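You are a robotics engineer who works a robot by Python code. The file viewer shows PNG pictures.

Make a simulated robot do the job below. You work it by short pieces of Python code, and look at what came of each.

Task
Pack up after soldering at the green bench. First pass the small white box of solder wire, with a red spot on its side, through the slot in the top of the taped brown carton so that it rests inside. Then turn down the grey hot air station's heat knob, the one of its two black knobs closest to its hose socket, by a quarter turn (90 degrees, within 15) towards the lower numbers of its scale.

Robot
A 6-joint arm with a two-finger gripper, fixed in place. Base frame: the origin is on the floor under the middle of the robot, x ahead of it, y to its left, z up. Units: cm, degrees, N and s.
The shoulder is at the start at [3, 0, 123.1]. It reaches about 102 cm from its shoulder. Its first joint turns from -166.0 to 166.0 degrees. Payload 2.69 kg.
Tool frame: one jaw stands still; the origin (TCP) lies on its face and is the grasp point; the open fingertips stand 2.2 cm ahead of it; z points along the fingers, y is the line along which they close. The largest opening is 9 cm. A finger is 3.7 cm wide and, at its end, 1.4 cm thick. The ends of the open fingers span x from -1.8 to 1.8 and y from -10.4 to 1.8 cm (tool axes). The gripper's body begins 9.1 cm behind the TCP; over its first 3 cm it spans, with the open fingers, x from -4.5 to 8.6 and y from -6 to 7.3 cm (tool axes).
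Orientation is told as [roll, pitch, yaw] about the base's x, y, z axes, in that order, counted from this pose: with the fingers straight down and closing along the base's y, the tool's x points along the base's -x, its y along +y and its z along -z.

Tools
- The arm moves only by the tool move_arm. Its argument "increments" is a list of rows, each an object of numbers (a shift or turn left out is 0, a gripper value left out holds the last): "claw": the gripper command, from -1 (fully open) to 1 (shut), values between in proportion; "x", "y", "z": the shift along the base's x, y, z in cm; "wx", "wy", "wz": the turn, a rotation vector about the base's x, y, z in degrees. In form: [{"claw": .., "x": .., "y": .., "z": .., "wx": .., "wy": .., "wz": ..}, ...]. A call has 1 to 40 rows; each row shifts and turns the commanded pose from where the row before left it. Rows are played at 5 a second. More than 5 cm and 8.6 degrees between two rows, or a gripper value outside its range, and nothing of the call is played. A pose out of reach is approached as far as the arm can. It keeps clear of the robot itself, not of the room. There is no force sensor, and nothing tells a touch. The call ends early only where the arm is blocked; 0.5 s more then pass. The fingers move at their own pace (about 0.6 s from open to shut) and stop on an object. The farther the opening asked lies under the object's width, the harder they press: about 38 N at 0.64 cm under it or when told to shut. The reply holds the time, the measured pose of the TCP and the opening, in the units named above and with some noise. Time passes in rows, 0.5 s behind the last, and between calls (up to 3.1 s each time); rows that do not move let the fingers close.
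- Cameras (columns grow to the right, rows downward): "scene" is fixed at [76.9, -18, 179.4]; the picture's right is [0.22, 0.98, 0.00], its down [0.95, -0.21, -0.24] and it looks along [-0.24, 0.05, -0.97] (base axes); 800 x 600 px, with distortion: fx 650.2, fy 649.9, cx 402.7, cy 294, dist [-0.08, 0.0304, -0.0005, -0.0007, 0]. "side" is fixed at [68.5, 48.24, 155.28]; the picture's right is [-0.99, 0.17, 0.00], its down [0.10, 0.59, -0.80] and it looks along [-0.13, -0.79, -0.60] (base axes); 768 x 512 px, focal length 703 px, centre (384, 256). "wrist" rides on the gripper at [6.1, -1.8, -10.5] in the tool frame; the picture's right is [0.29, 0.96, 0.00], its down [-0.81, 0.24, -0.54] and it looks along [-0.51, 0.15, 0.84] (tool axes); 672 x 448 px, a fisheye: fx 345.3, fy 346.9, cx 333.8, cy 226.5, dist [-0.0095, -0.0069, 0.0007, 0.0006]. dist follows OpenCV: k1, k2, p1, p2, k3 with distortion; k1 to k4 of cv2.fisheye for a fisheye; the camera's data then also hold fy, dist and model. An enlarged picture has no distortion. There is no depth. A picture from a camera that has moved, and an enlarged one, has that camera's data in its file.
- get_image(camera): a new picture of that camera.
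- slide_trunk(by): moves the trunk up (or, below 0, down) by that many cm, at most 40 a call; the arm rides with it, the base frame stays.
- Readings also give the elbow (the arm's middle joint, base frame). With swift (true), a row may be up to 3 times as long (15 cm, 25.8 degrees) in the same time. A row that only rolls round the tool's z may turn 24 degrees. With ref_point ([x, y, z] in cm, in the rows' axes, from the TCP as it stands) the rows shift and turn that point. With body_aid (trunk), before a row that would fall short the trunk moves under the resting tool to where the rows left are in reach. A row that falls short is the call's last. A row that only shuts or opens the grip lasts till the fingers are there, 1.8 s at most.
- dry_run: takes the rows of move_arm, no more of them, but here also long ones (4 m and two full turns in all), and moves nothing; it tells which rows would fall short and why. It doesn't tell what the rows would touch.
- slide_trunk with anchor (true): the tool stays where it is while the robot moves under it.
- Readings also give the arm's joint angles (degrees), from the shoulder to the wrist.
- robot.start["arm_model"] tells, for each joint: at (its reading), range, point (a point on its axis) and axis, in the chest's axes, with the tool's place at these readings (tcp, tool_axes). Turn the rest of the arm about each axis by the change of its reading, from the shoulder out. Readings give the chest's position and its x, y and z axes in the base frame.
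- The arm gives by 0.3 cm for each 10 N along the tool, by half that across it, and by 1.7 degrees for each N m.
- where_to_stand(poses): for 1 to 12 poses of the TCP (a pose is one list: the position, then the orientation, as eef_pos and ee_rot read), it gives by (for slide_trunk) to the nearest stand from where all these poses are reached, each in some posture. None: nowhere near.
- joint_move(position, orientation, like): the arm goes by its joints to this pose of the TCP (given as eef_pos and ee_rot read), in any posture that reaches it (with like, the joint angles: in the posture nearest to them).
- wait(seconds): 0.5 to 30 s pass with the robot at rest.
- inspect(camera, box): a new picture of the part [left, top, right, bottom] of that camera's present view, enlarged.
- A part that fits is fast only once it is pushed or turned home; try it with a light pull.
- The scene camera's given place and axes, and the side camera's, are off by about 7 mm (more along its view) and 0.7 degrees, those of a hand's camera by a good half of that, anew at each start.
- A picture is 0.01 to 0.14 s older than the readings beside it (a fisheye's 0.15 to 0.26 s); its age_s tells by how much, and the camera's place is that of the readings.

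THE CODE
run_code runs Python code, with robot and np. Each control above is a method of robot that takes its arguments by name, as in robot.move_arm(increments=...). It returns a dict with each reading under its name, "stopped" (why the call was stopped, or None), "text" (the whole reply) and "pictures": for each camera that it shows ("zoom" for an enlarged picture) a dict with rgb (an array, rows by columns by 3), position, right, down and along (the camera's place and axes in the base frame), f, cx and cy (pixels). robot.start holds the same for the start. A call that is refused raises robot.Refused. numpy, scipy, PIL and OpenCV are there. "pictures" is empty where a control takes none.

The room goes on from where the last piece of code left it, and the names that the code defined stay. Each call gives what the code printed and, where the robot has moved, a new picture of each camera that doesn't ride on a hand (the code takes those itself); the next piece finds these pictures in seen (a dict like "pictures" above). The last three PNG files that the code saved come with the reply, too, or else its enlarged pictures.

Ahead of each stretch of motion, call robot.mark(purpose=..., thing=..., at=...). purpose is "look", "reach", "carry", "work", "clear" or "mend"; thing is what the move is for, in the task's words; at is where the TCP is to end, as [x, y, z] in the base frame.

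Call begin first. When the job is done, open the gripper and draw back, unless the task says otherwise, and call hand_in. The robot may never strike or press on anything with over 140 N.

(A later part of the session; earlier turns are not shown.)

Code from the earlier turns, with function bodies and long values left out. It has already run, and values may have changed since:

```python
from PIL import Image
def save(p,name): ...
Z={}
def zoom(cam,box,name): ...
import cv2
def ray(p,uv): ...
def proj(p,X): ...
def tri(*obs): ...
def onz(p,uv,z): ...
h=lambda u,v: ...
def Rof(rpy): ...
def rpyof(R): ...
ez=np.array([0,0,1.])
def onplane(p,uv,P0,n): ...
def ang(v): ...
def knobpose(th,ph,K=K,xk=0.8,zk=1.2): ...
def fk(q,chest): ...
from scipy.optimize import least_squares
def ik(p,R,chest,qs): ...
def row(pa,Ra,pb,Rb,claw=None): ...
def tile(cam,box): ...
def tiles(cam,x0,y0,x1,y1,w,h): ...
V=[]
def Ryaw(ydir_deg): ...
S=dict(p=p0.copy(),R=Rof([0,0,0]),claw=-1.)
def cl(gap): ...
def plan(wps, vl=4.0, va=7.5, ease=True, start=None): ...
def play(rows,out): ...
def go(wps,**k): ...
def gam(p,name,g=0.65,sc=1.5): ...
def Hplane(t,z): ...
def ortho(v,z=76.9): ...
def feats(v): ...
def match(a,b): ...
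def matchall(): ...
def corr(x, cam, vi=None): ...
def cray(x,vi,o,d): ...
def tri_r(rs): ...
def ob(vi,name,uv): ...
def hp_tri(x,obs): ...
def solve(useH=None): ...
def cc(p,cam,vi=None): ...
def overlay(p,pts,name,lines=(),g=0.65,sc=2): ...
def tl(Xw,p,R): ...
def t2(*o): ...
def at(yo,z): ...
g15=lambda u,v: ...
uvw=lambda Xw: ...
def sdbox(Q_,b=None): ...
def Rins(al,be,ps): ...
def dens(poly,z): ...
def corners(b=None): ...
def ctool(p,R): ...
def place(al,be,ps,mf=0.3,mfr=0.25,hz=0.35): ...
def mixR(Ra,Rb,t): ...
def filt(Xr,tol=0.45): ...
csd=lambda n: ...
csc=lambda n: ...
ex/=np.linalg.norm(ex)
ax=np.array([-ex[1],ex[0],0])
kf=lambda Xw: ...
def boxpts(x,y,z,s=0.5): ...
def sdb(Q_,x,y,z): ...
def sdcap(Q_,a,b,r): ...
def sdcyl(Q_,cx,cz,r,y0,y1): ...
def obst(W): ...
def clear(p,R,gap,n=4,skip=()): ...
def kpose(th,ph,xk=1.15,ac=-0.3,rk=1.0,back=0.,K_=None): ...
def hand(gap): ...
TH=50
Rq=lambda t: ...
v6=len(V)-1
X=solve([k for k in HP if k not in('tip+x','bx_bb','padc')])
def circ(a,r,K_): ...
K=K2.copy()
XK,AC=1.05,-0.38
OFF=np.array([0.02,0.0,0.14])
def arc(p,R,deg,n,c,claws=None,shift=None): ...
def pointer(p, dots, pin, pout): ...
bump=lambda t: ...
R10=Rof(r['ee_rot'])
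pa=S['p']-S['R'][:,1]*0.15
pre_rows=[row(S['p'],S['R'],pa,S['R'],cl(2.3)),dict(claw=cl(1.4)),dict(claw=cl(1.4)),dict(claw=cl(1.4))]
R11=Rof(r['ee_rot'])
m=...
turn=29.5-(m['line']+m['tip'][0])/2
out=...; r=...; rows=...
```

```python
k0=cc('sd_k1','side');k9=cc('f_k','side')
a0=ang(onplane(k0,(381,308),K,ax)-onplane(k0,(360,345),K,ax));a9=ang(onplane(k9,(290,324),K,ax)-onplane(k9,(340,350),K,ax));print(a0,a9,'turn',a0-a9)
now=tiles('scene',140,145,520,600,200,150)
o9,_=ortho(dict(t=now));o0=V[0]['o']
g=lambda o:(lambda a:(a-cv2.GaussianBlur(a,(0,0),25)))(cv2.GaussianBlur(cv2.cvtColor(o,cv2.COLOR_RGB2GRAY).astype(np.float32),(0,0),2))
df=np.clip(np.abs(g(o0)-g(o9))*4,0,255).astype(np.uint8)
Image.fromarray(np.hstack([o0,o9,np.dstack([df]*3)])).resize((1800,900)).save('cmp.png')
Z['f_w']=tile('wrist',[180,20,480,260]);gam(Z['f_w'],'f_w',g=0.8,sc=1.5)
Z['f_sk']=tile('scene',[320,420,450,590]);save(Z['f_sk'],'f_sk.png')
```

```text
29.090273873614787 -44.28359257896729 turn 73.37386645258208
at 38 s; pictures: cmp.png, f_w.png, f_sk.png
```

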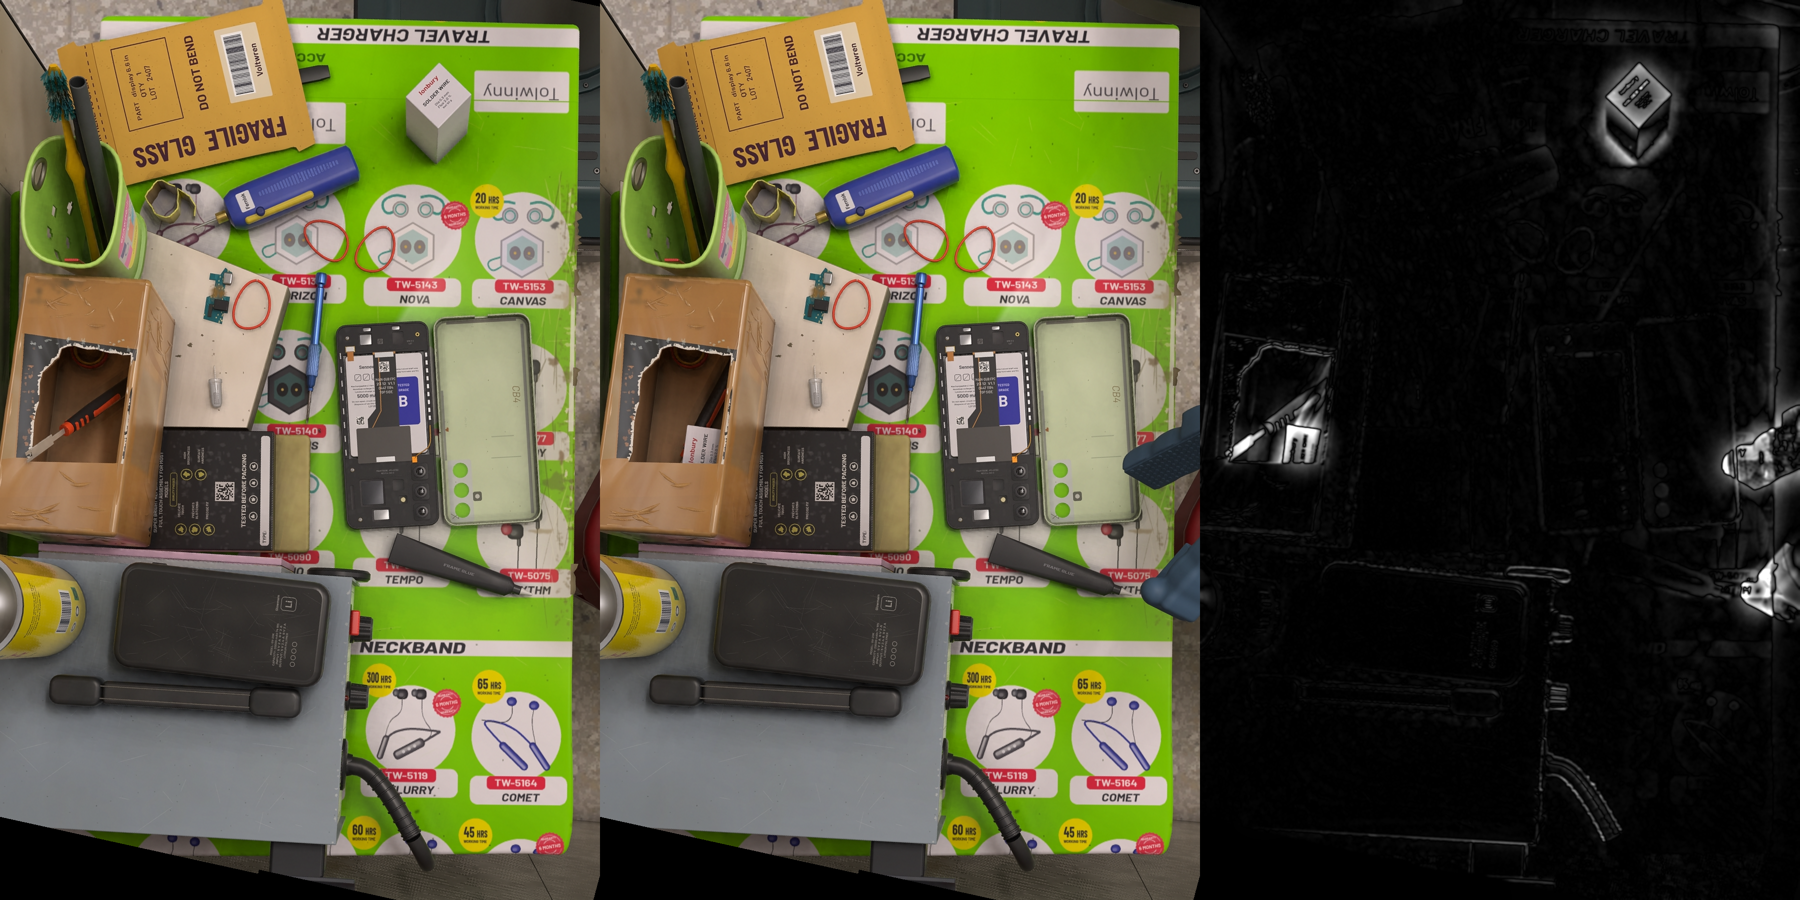

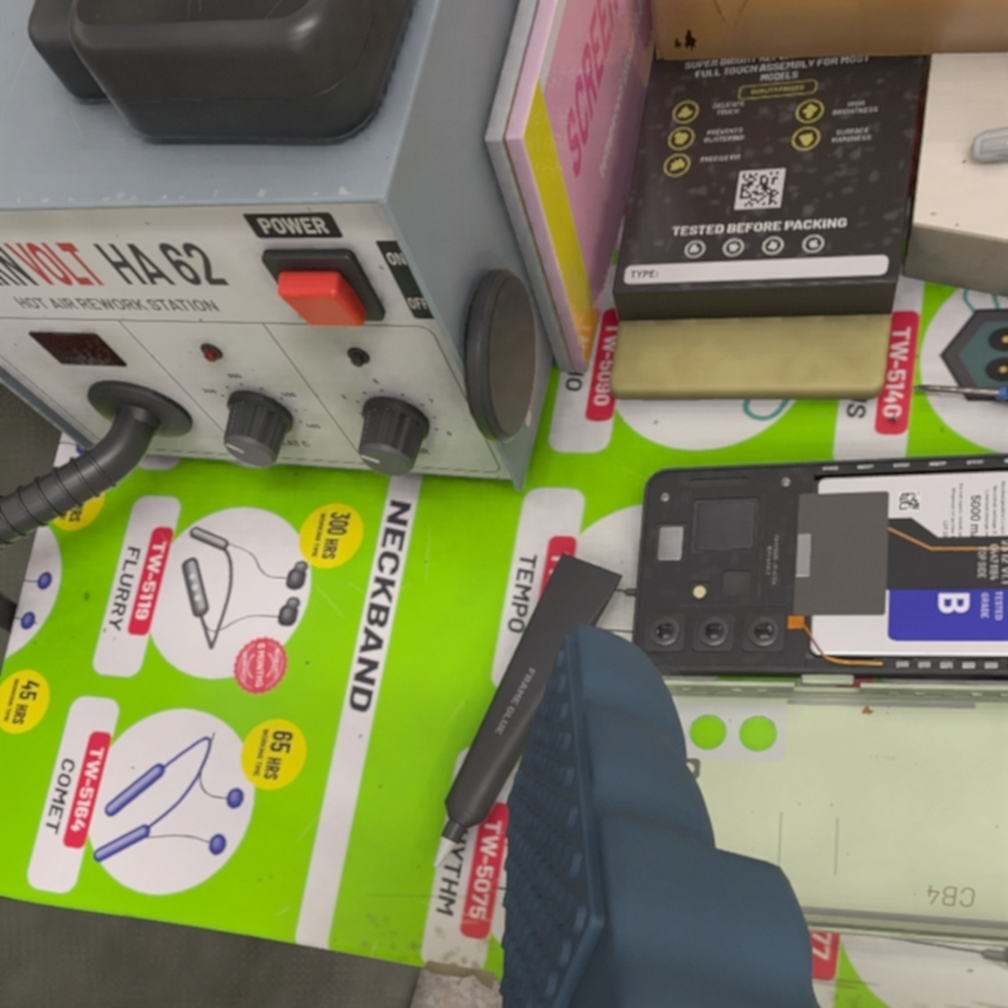

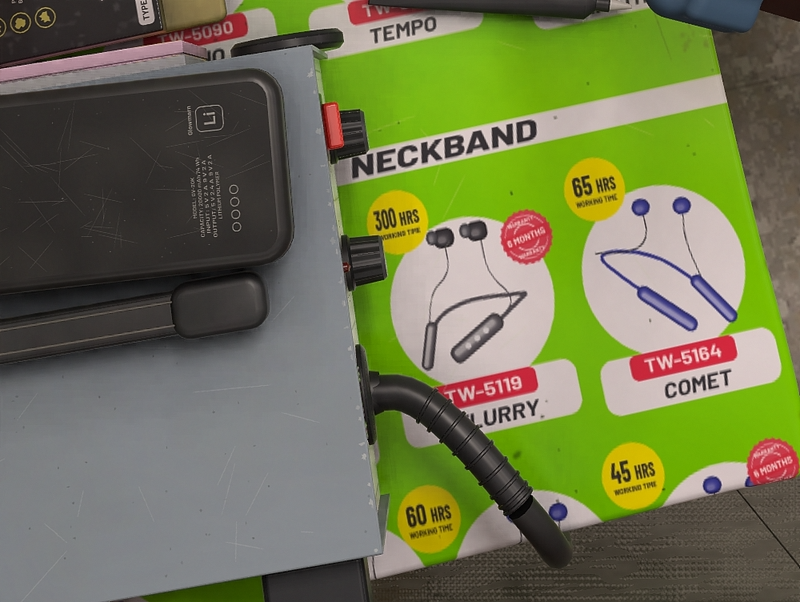

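```python
def face(p,name,off=0.,half=1.2,n=600):
    g=np.linspace(-half,half,n);uu,vv=np.meshgrid(g,g)
    W=K+off*ax-uu.reshape(-1,1)*ex-vv.reshape(-1,1)*ez
    uv=proj(p,W).reshape(n,n,2).astype(np.float32)
    im=cv2.remap(np.array(p['rgb']).astype(np.uint8),uv[...,0],uv[...,1],cv2.INTER_CUBIC)
    gr=cv2.GaussianBlur(cv2.cvtColor(im,cv2.COLOR_RGB2GRAY).astype(np.float32),(0,0),2)
    th=gr-cv2.morphologyEx(gr,cv2.MORPH_OPEN,cv2.getStructuringElement(cv2.MORPH_ELLIPSE,(81,81)))
    rr=np.hypot(uu,vv);mk=(th>0.5*th[rr<0.6].max())&(rr<0.95)
    nl,lab=cv2.connectedComponents(mk.astype(np.uint8));sel=np.bincount(lab[(rr<0.6)&mk]).argmax();mk=lab==sel
    Pn=np.stack([uu[mk],-vv[mk]],1);c=Pn.mean(0);d=np.linalg.svd(Pn-c,full_matrices=False)[2][0]
    if d@c<0:d=-d
    print(name,'axis of mark',np.degrees(np.arctan2(d[0],d[1])).round(1),'centroid',c,np.degrees(np.arctan2(c[0],c[1])).round(1))
    im=(255*(im/255.)**0.7).astype(np.uint8);cv2.circle(im,(n//2,n//2),int(0.8/half*n/2),(255,255,0),1)
    return im
Z['f_w2']=tile('wrist',[225,85,285,150])
r=S['r'];R12=Rof(r['ee_rot'])
ims=[face(cc('sd_k1','side'),'start side'),face(cc('f_k','side'),'end side'),face(cc('f_w2','wrist',R12),'end wrist'),
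 face(cc('w6','wrist',v6),'start wrist'),face(cc('w10','wrist',R10),'mid wrist'),face(cc('w11','wrist',R11),'held wrist')]
Image.fromarray(np.vstack([np.hstack(ims[:3]),np.hstack(ims[3:])])).save('faces.png')
```

```text
start side axis of mark 29.9 centroid [0.24 0.39] 31.8
end side axis of mark -43.2 centroid [-0.3   0.31] -44.2
end wrist axis of mark -43.6 centroid [-0.52  0.04] -85.6
start wrist axis of mark 30.8 centroid [0.22 0.41] 28.8
mid wrist axis of mark -9.6 centroid [-0.02  0.45] -3.0
held wrist axis of mark -55.7 centroid [-0.49  0.14] -74.5
at 38 s; pictures: faces.png
```

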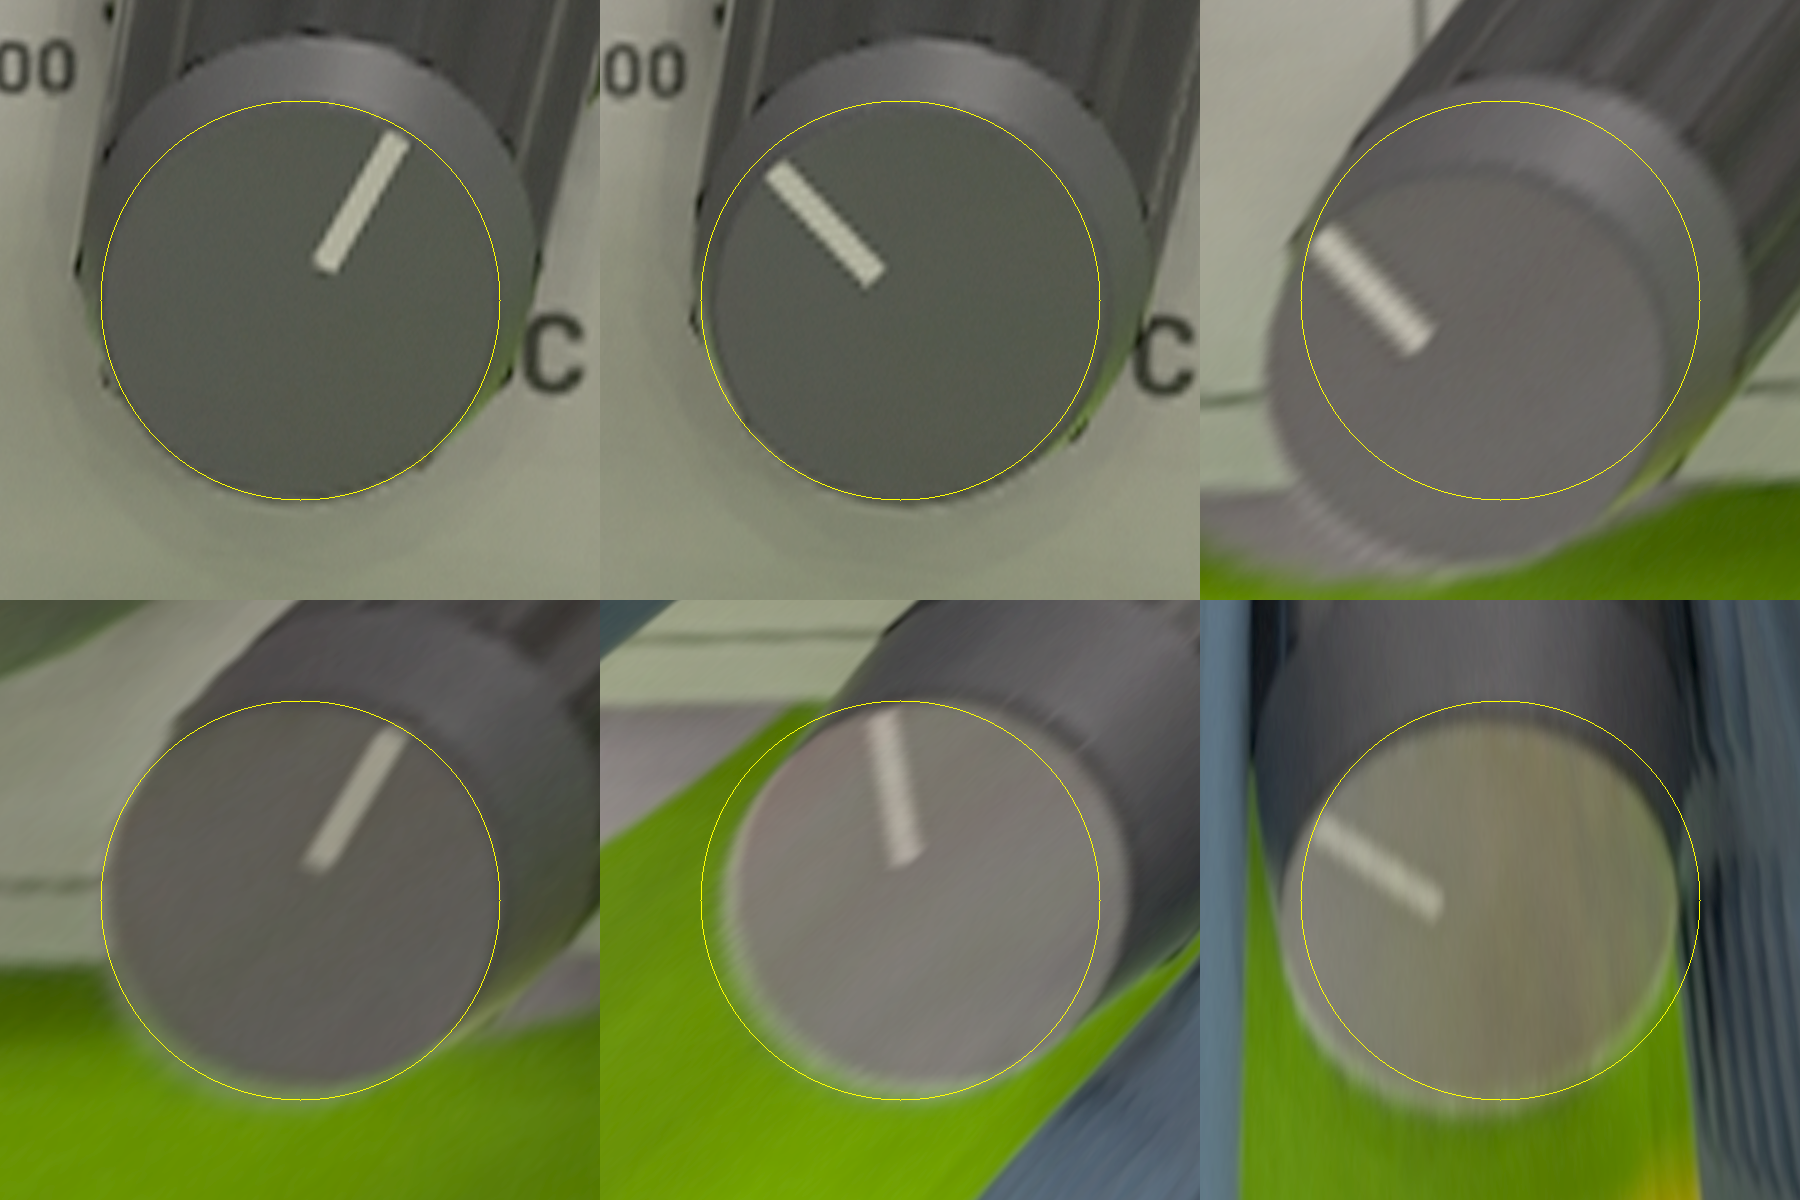

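```python
K=K-0.04*ex
pg,Rg0=kpose(TH,-41,xk=XK,ac=AC+0.03,rk=1.27);pg=pg-np.array([0,0,0.1])
pm=pg+ax*2.0+Rg0[:,1]*0.15
rows,out=plan([(np.array([75.5,-13.5,85.8]),kpose(TH,-36)[1],cl(4.0)),(pm+ax*1.0-Rg0[:,2]*1.2,Rg0,cl(3.25)),(pm,Rg0,None)],vl=2.8,va=5)
r2,o2=plan([(pg,Rg0,None)],vl=0.7,start=dict(p=out[-1][0],R=out[-1][1],claw=out[-1][2]))
rows+=r2;out+=o2
for p_,R_,c_ in out:print(p_,round((1-c_)*4.5,1),clear(p_,R_,(1-c_)*4.5,2,skip=('panel',)))
ok=min(clear(p_,R_,(1-c_)*4.5,1,skip=('panel','flange'))[0][0] for p_,R_,c_ in out);dr=robot.dry_run(increments=rows)['text'];print(ok,dr)
if ok>0.2 and 'every row' in dr:
    robot.mark(purpose='mend',thing="hot air station's heat knob",at=[float(v) for v in pg])
    r=play(rows,out)
    R13=Rof(r['ee_rot']);Z['w13']=tile('wrist',[240,110,410,260]);gam(Z['w13'],'w13',g=0.55,sc=2)
    Image.fromarray(face(cc('w13','wrist',R13),'now')).save('face.png')
```

```text
[66.87 -8.5  93.25] 8.5 [(11.2, 'fix', 'rim'), (12.52, 'fix', 'lid')]
[68.41 -9.4  91.92] 7.7 [(9.49, 'fix', 'rim'), (10.81, 'fix', 'lid')]
[ 70.34 -10.51  90.26] 6.7 [(7.74, 'fix', 'rim'), (8.98, 'fix', 'lid')]
[ 72.27 -11.63  88.59] 5.7 [(6.52, 'fix', 'rim'), (7.56, 'fix', 'switch')]
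[ 74.19 -12.74  86.93] 4.7 [(5.57, 'fix', 'rim'), (5.96, 'fix', 'switch')]
[ 76.05 -13.83  85.17] 3.9 [(4.97, 'fix', 'switch'), (5.09, 'mov', 'switch')]
[ 77.74 -14.86  83.21] 3.7 [(3.51, 'fix', 'knob2'), (4.49, 'fix', 'table')]
[ 79.43 -15.88  81.26] 3.4 [(2.56, 'fix', 'table'), (2.82, 'fix', 'knob2')]
[ 80.51 -17.1   79.96] 3.2 [(1.27, 'fix', 'table'), (2.53, 'fix', 'knob2')]
[ 80.82 -18.24  79.53] 3.2 [(0.83, 'fix', 'table'), (1.81, 'mov', 'hose')]
[ 80.81 -18.55  79.54] 3.2 [(0.85, 'fix', 'table'), (1.61, 'mov', 'hose')]
[ 80.81 -19.24  79.57] 3.2 [(0.88, 'fix', 'table'), (1.12, 'mov', 'flange')]
[ 80.81 -19.93  79.61] 3.2 [(0.71, 'mov', 'flange'), (0.83, 'mov', 'hose')]
[ 80.8  -20.24  79.62] 3.2 [(0.47, 'mov', 'flange'), (0.65, 'mov', 'hose')]
0.65 every row is in reach
stopped None t 41.1 pos [80.59, -20.3, 79.69] err [-0.21 -0.06  0.07] roterr [ 0.37 -0.01  0.33] gap 3.24 q [3.8, 55.9, 0.0, 75.7, -81.5, 40.0, -11.1] chest [0.49, -0.07, 96.33]
now axis of mark 70.3 centroid [ 0.48 -0.18] 110.3
at 41 s; pictures: scene, side, w13.png, face.png
```

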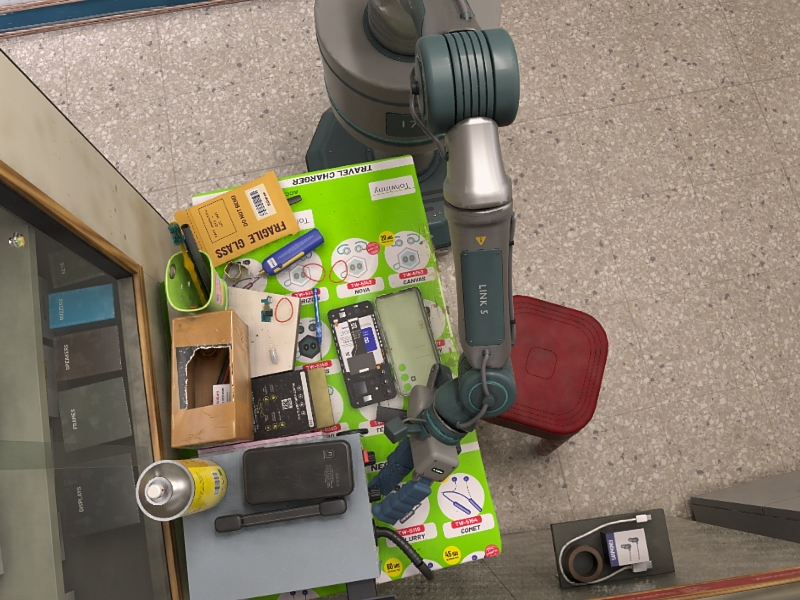

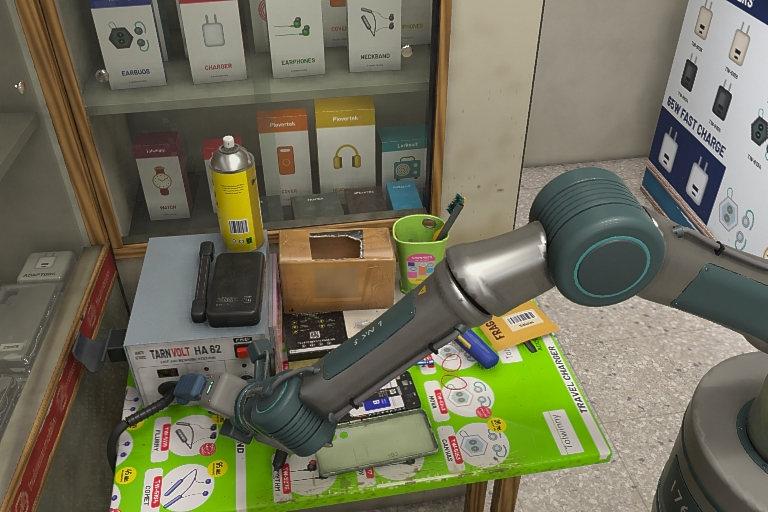

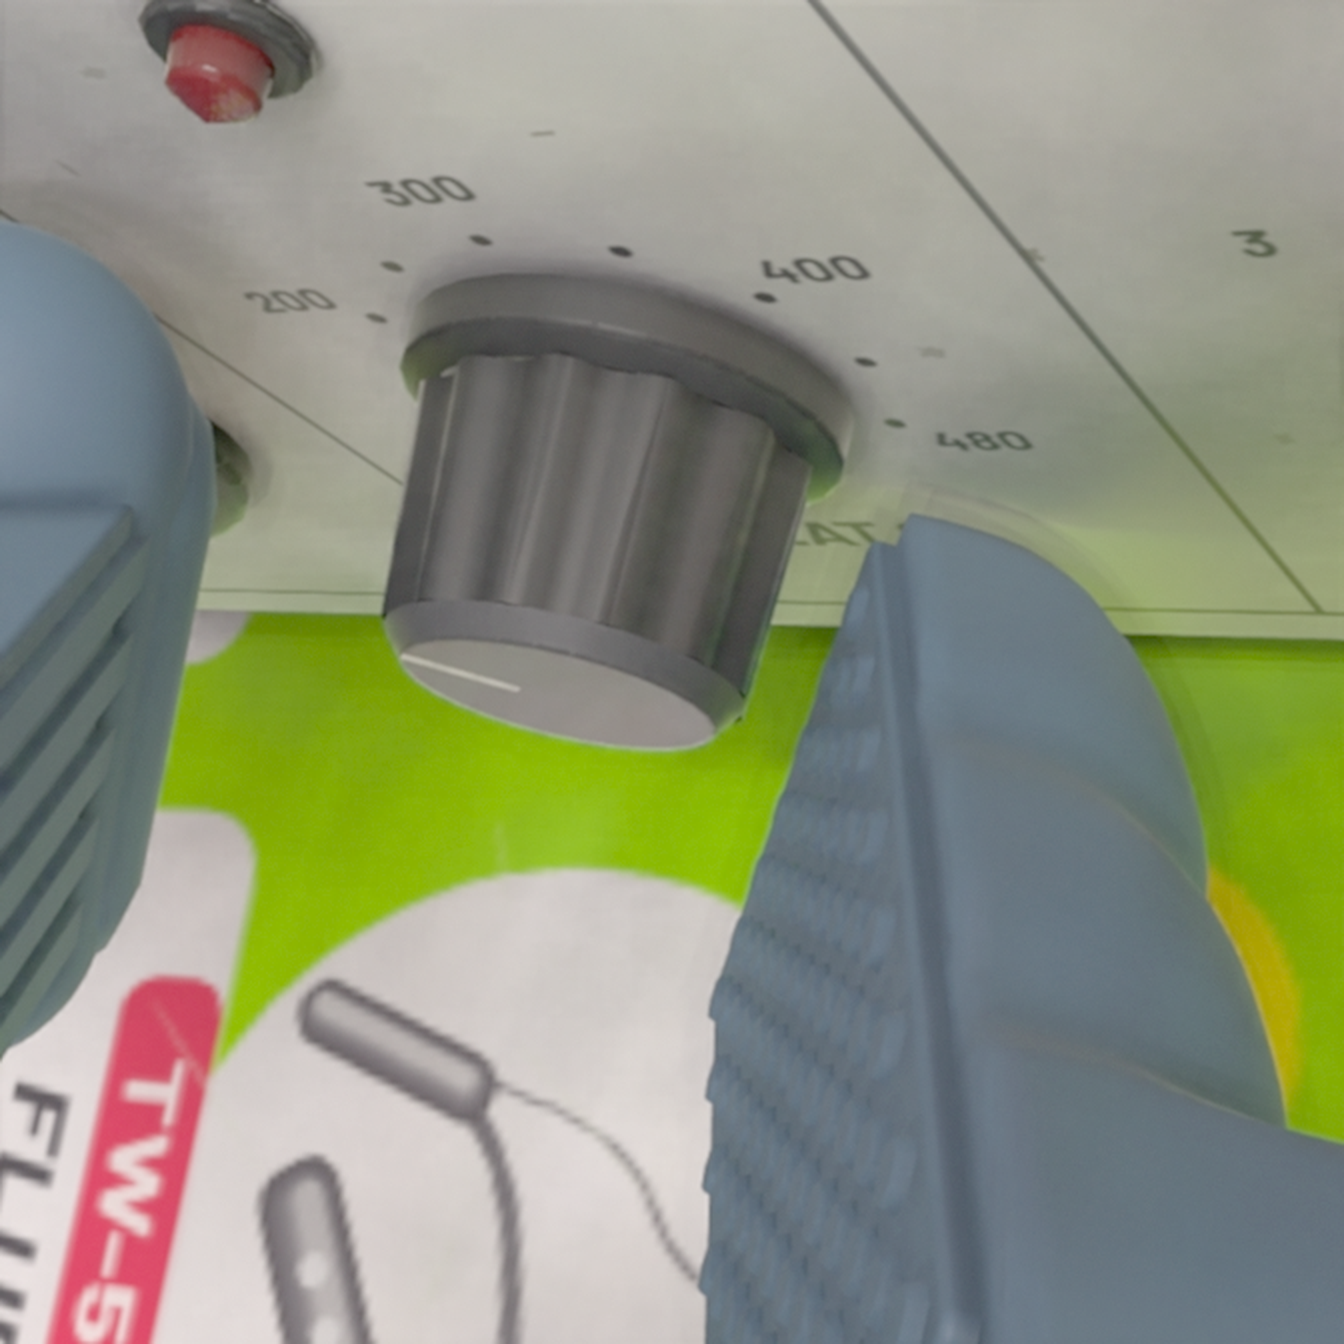

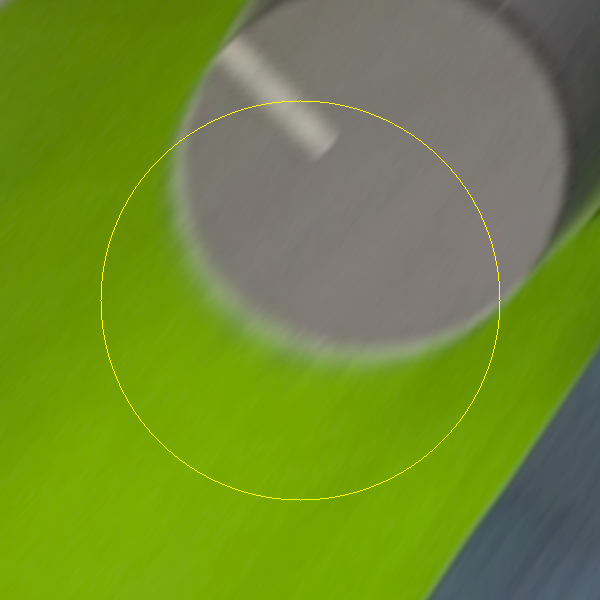

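```python
def knob_in_tool(p,R,dots,fc):
    W=np.array([K-1.745*ax+1.35*(np.cos(np.radians(a))*ez-np.sin(np.radians(a))*ex) for a in dots]+[K]);uv=np.array(list(dots.values())+[fc],float)
    def f(d):
        q=dict(p);q['position']=p['position']+d;return (proj(q,W)-uv).ravel()
    d=least_squares(f,np.zeros(3)).x
    return R.T@(K-(p['position']+d))+np.array([6.1,-1.8,-10.5])+X[12:15]
kg=knob_in_tool(cc('w11','wrist',R11),R11,{-90:h(447,361),-60:h(485,320),-30:h(592,306),0:h(738,328),30:h(874,380),60:h(953,441),90:h(960,494)},h(631,753))
kn=knob_in_tool(cc('w13','wrist',R13),R13,{-60:h(376,318),-30:h(392,266),0:h(481,240),30:h(620,251),60:h(765,297),90:h(866,362),120:h(896,423)},h(558,695))
print(kg,kn)
dl=kn-kg;dl[1]+=0.06;dl=np.clip(dl,-0.5,0.5);print('shift in tool',dl)
pa=S['p']+S['R']@dl
cen=pa+S['R']@(kg+[0,-0.06,0]);print('centre in commanded frame vs K',cen-K)
rows,out=arc(pa,S['R'],18.5,5,cen,claws=lambda t:cl(1.4))
pre_rows=[row(S['p'],S['R'],pa,S['R'],cl(2.8)),dict(claw=cl(2.3)),dict(claw=cl(1.4)),dict(claw=cl(1.4)),dict(claw=cl(1.4))]
robot.mark(purpose='mend',thing="hot air station's heat knob",at=[float(v) for v in out[-1][0]])
r=play(pre_rows+rows,out)
R14=Rof(r['ee_rot']);Z['w14']=tile('wrist',[240,110,410,260]);gam(Z['w14'],'w14',g=0.55,sc=2)
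```

```text
[ 0.67 -1.    0.65] [ 0.85 -1.4   0.72]
shift in tool [ 0.18 -0.34  0.06]
centre in commanded frame vs K [ 0.19 -0.24 -0.14]
stopped None t 43.7 pos [80.83, -20.25, 80.33] err [-0.02  0.17  0.13] roterr [ 0.12 -0.05  0.3 ] gap 1.85 q [3.7, 60.2, 0.0, 60.4, -54.5, 51.7, -49.5] chest [0.53, -0.04, 96.33]
at 44 s; pictures: scene, side, w14.png
```

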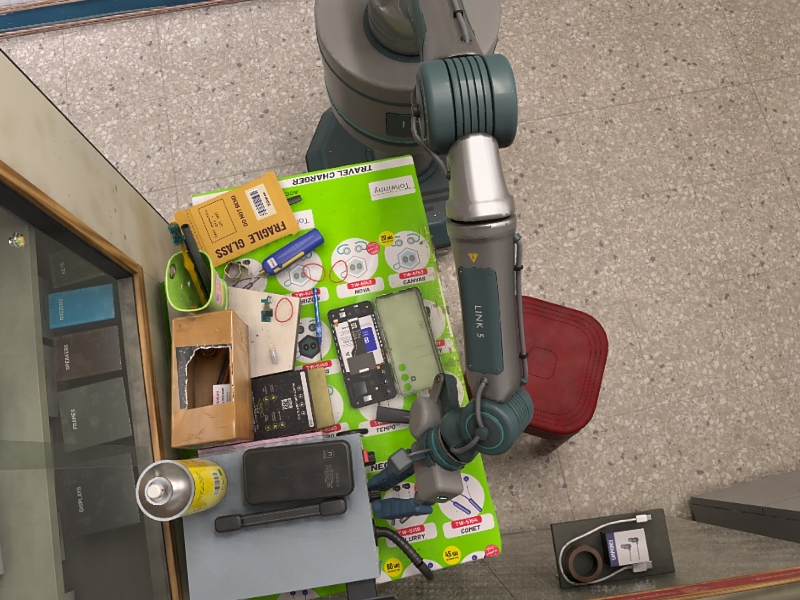

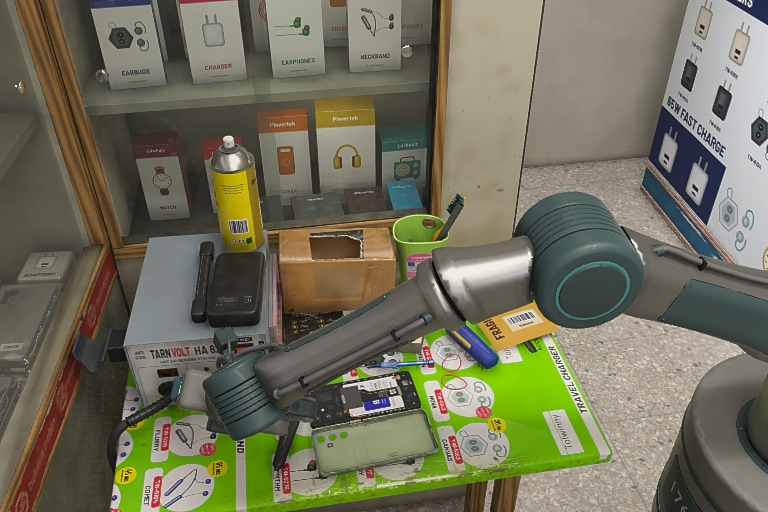

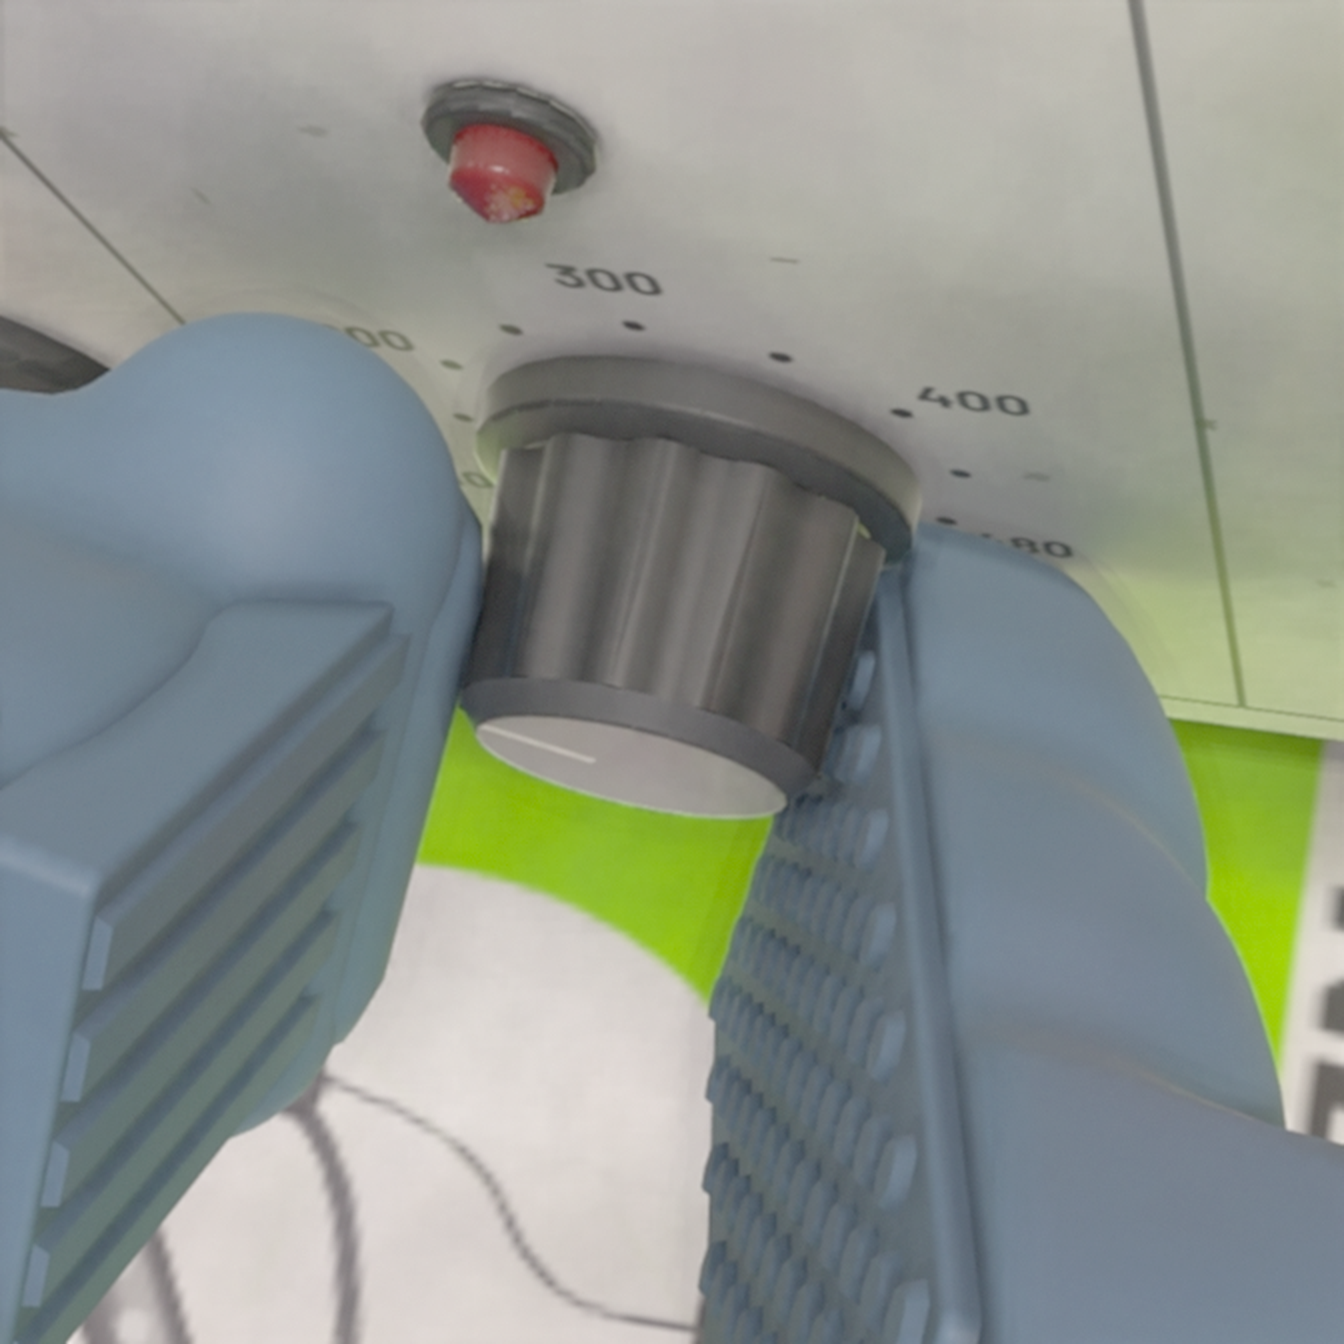

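```python
m=pointer(cc('w14','wrist',R14),{-90:h(462,417),-60:h(451,365),-30:h(511,329),0:h(633,325),30:h(780,357),60:h(902,412),90:h(960,473),120:h(946,520)},h(594,761),h(485,727));print(m)
turn=30-m['line'];print('turned',turn)
if 83<turn<98:
    p_,R_=S['p'],S['R']
    a=p_+R_[:,1]*0.38+ax*0.15
    rows=[dict(claw=cl(2.5)),dict(claw=cl(2.5)),row(p_,R_,a,R_,cl(2.9)),dict(claw=cl(2.9)),dict(claw=cl(2.9))]
    b=a+ax*2.4
    r2,o2=plan([(b,R_,None)],vl=0.9,start=dict(p=a,R=R_,claw=cl(2.9)))
    d=np.array([67,-8,93.])
    r3,o3=plan([(b+ax*1.2-R_[:,2]*2.5+[-0.5,0,0],R_,cl(3.5)),(d,R_,-1.)],vl=3.0,start=dict(p=b,R=R_,claw=cl(2.9)))
    rows+=r2+r3;out=o2+o3
    print(min(clear(x,y,(1-c_)*4.5,1,skip=('panel','flange'))[0] for x,y,c_ in out))
    dr=robot.dry_run(increments=rows)['text'];print(dr)
    if 'every row' in dr:
        robot.mark(purpose='clear',thing="hot air station's heat knob",at=[float(v) for v in d])
        r=play(rows,out)
        Z['f_k']=tile('side',[190,368,232,404]);R15=Rof(r['ee_rot'])
        c_=proj(cc(robot.get_image(camera='wrist')['pictures']['wrist'],'wrist',R15),K)[0]
        Z['f_w2']=tile('wrist',[c_[0]-30,c_[1]-30,c_[0]+30,c_[1]+30])
        Image.fromarray(np.hstack([face(cc('sd_k1','side'),'start side'),face(cc('f_k','side'),'end side'),face(cc('f_w2','wrist',R15),'end wrist')])).save('faces.png')
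        Z['f_w']=tile('wrist',[180,20,480,260]);gam(Z['f_w'],'f_w',g=0.8,sc=1.3)
        o9,_=ortho(dict(t=tiles('scene',140,145,520,600,200,150)))
        df=np.clip(np.abs(g(o0)-g(o9))*4,0,255).astype(np.uint8)
        Image.fromarray(np.hstack([o0,o9,np.dstack([df]*3)])).resize((1800,900)).save('cmp.png')
```

```text
{'line': np.float64(-58.0), 'tip': array([-51.8]), 'res': np.float64(4.2), 'shift': array([-0.19, -0.04,  0.17])}
turned 88.0
(0.41, 'mov', 'hose')
every row is in reach
stopped None t 48.0 pos [67.03, -8.04, 93.12] err [ 0.03 -0.04  0.12] roterr [0.18 0.1  0.18] gap 8.99 q [-7.6, 32.5, 0.0, 92.4, -54.5, 57.1, -38.6] chest [0.24, -0.02, 96.39]
start side axis of mark 29.9 centroid [0.2  0.39] 27.4
end side axis of mark -53.9 centroid [-0.4   0.24] -59.3
end wrist axis of mark -54.7 centroid [-0.52  0.13] -75.8
at 48 s; pictures: scene, side, faces.png, f_w.png, cmp.png
```

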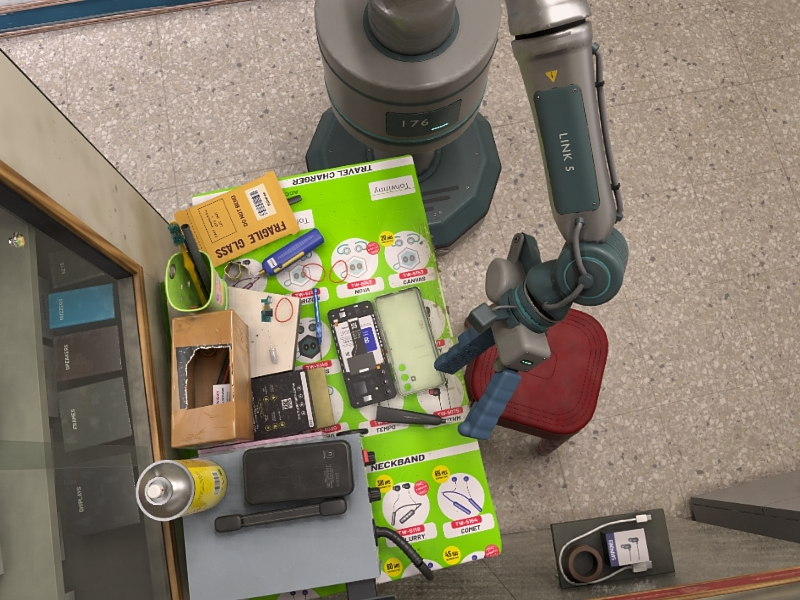

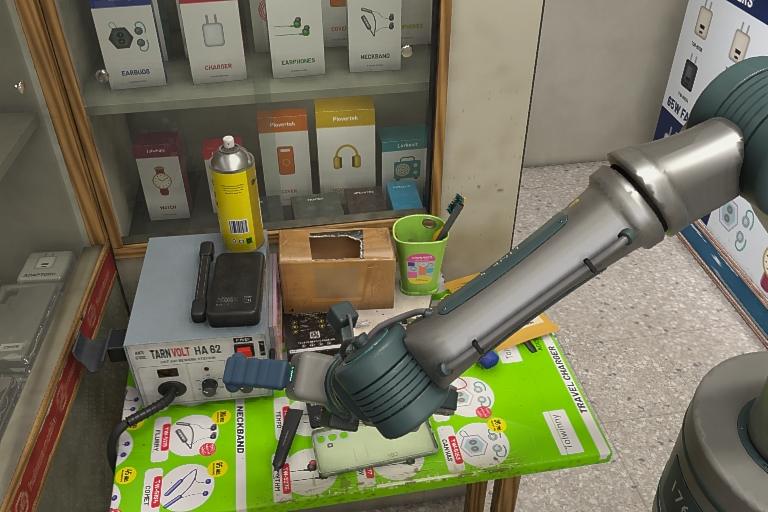

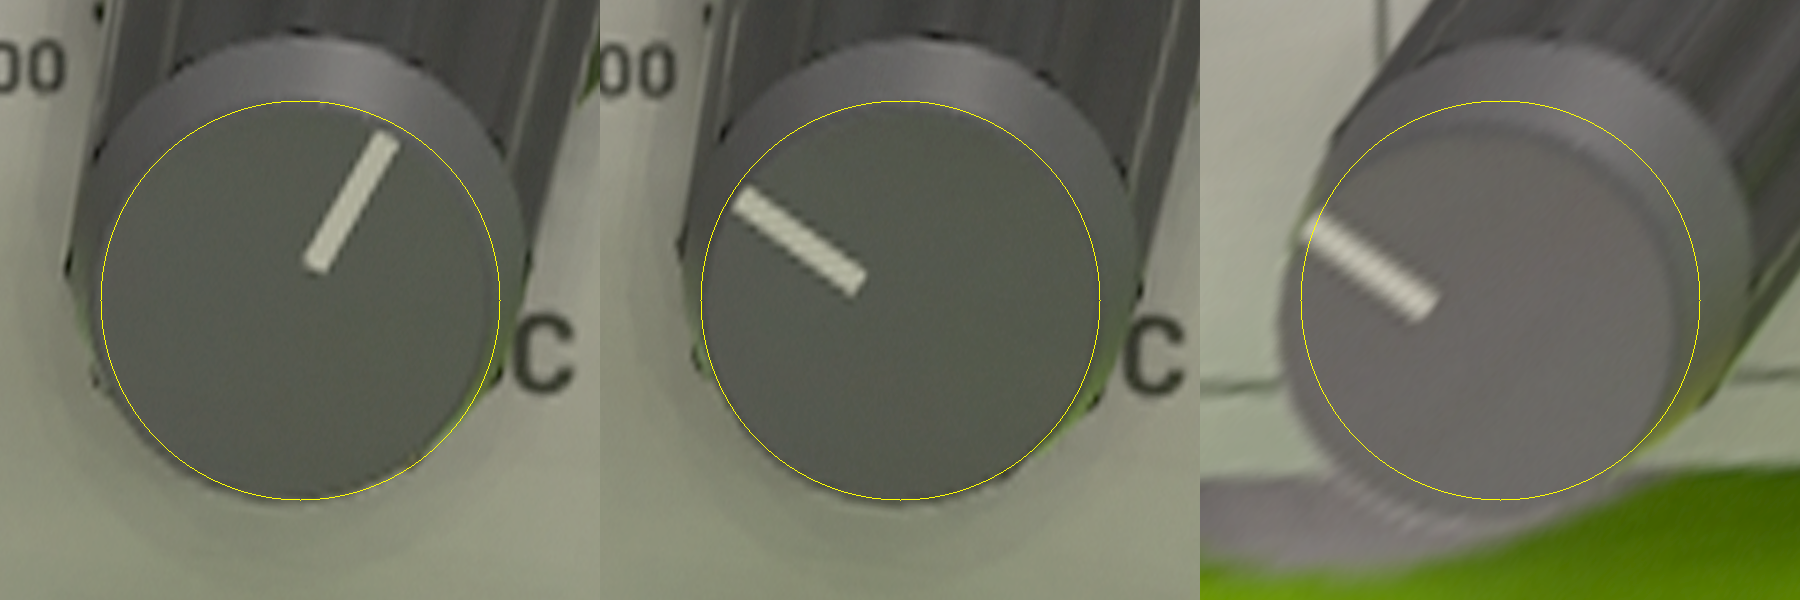

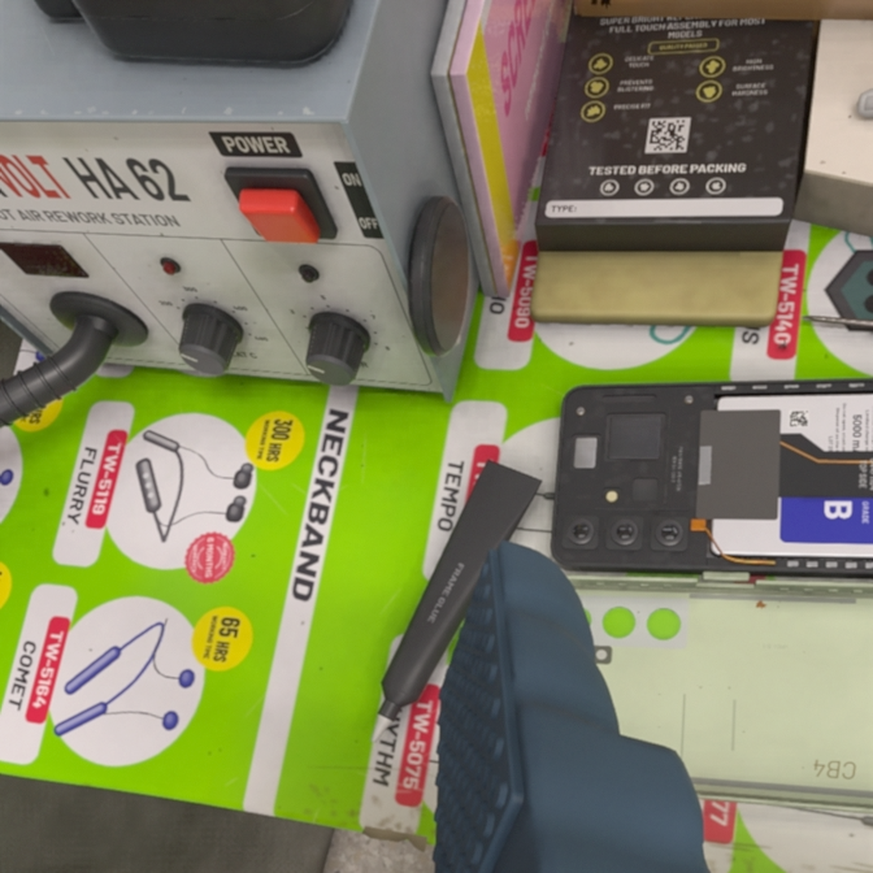

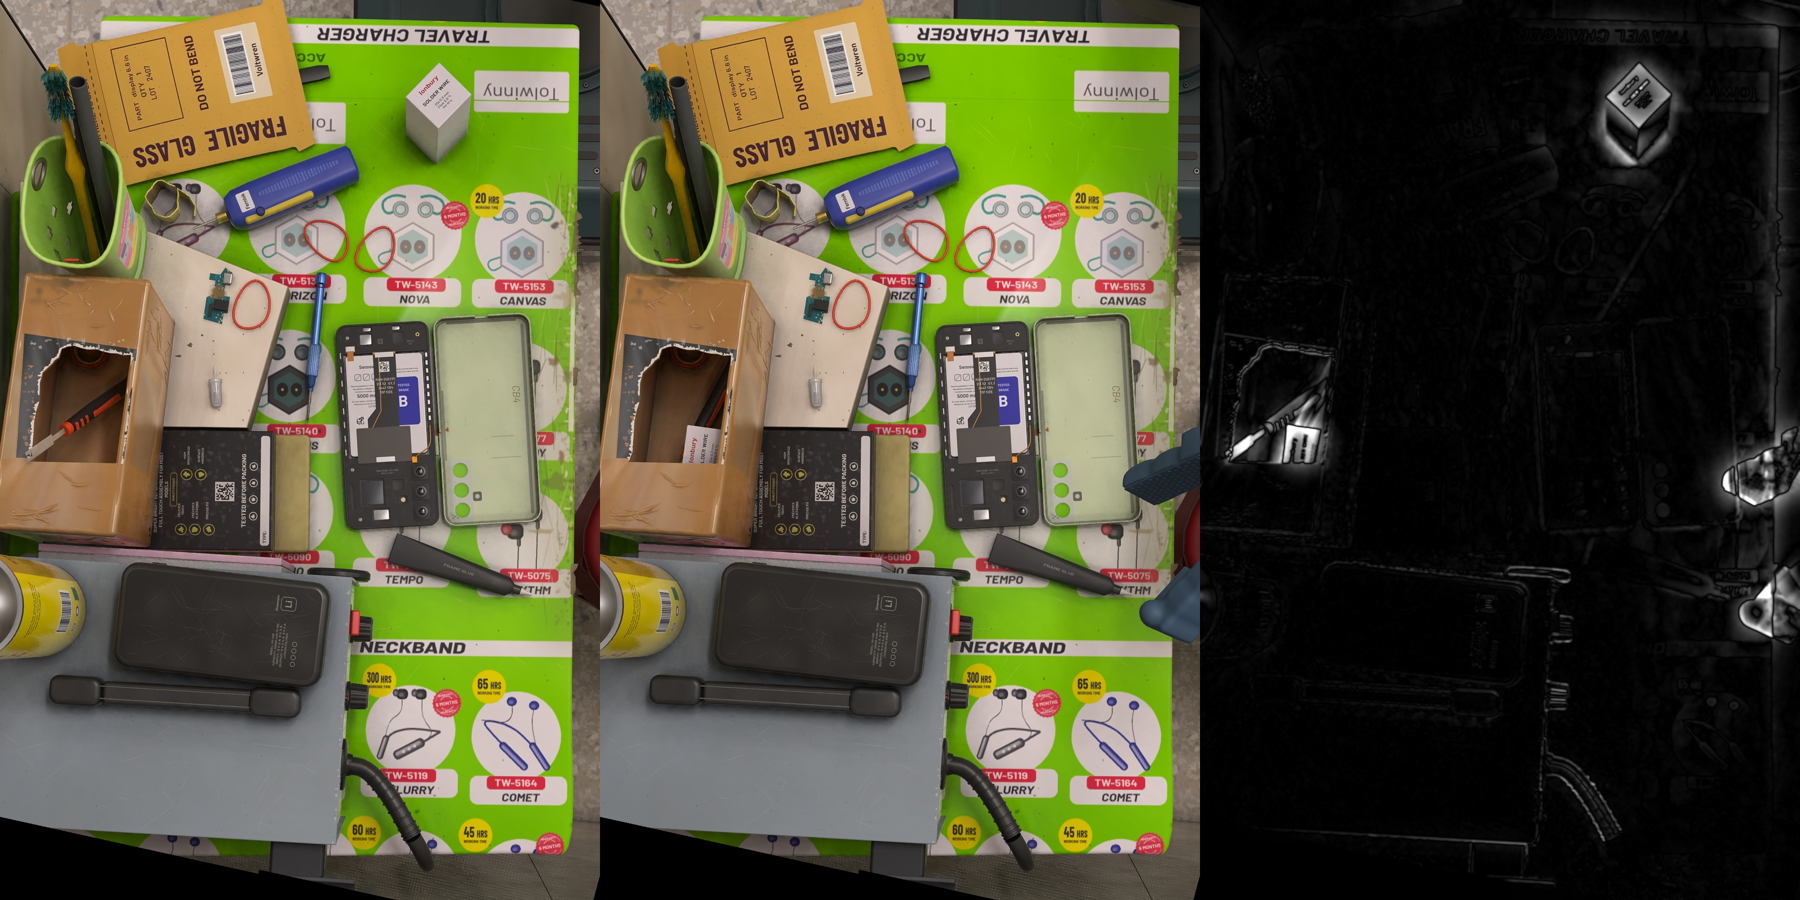

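Request:
hand_in()

```text
Handed in.
```

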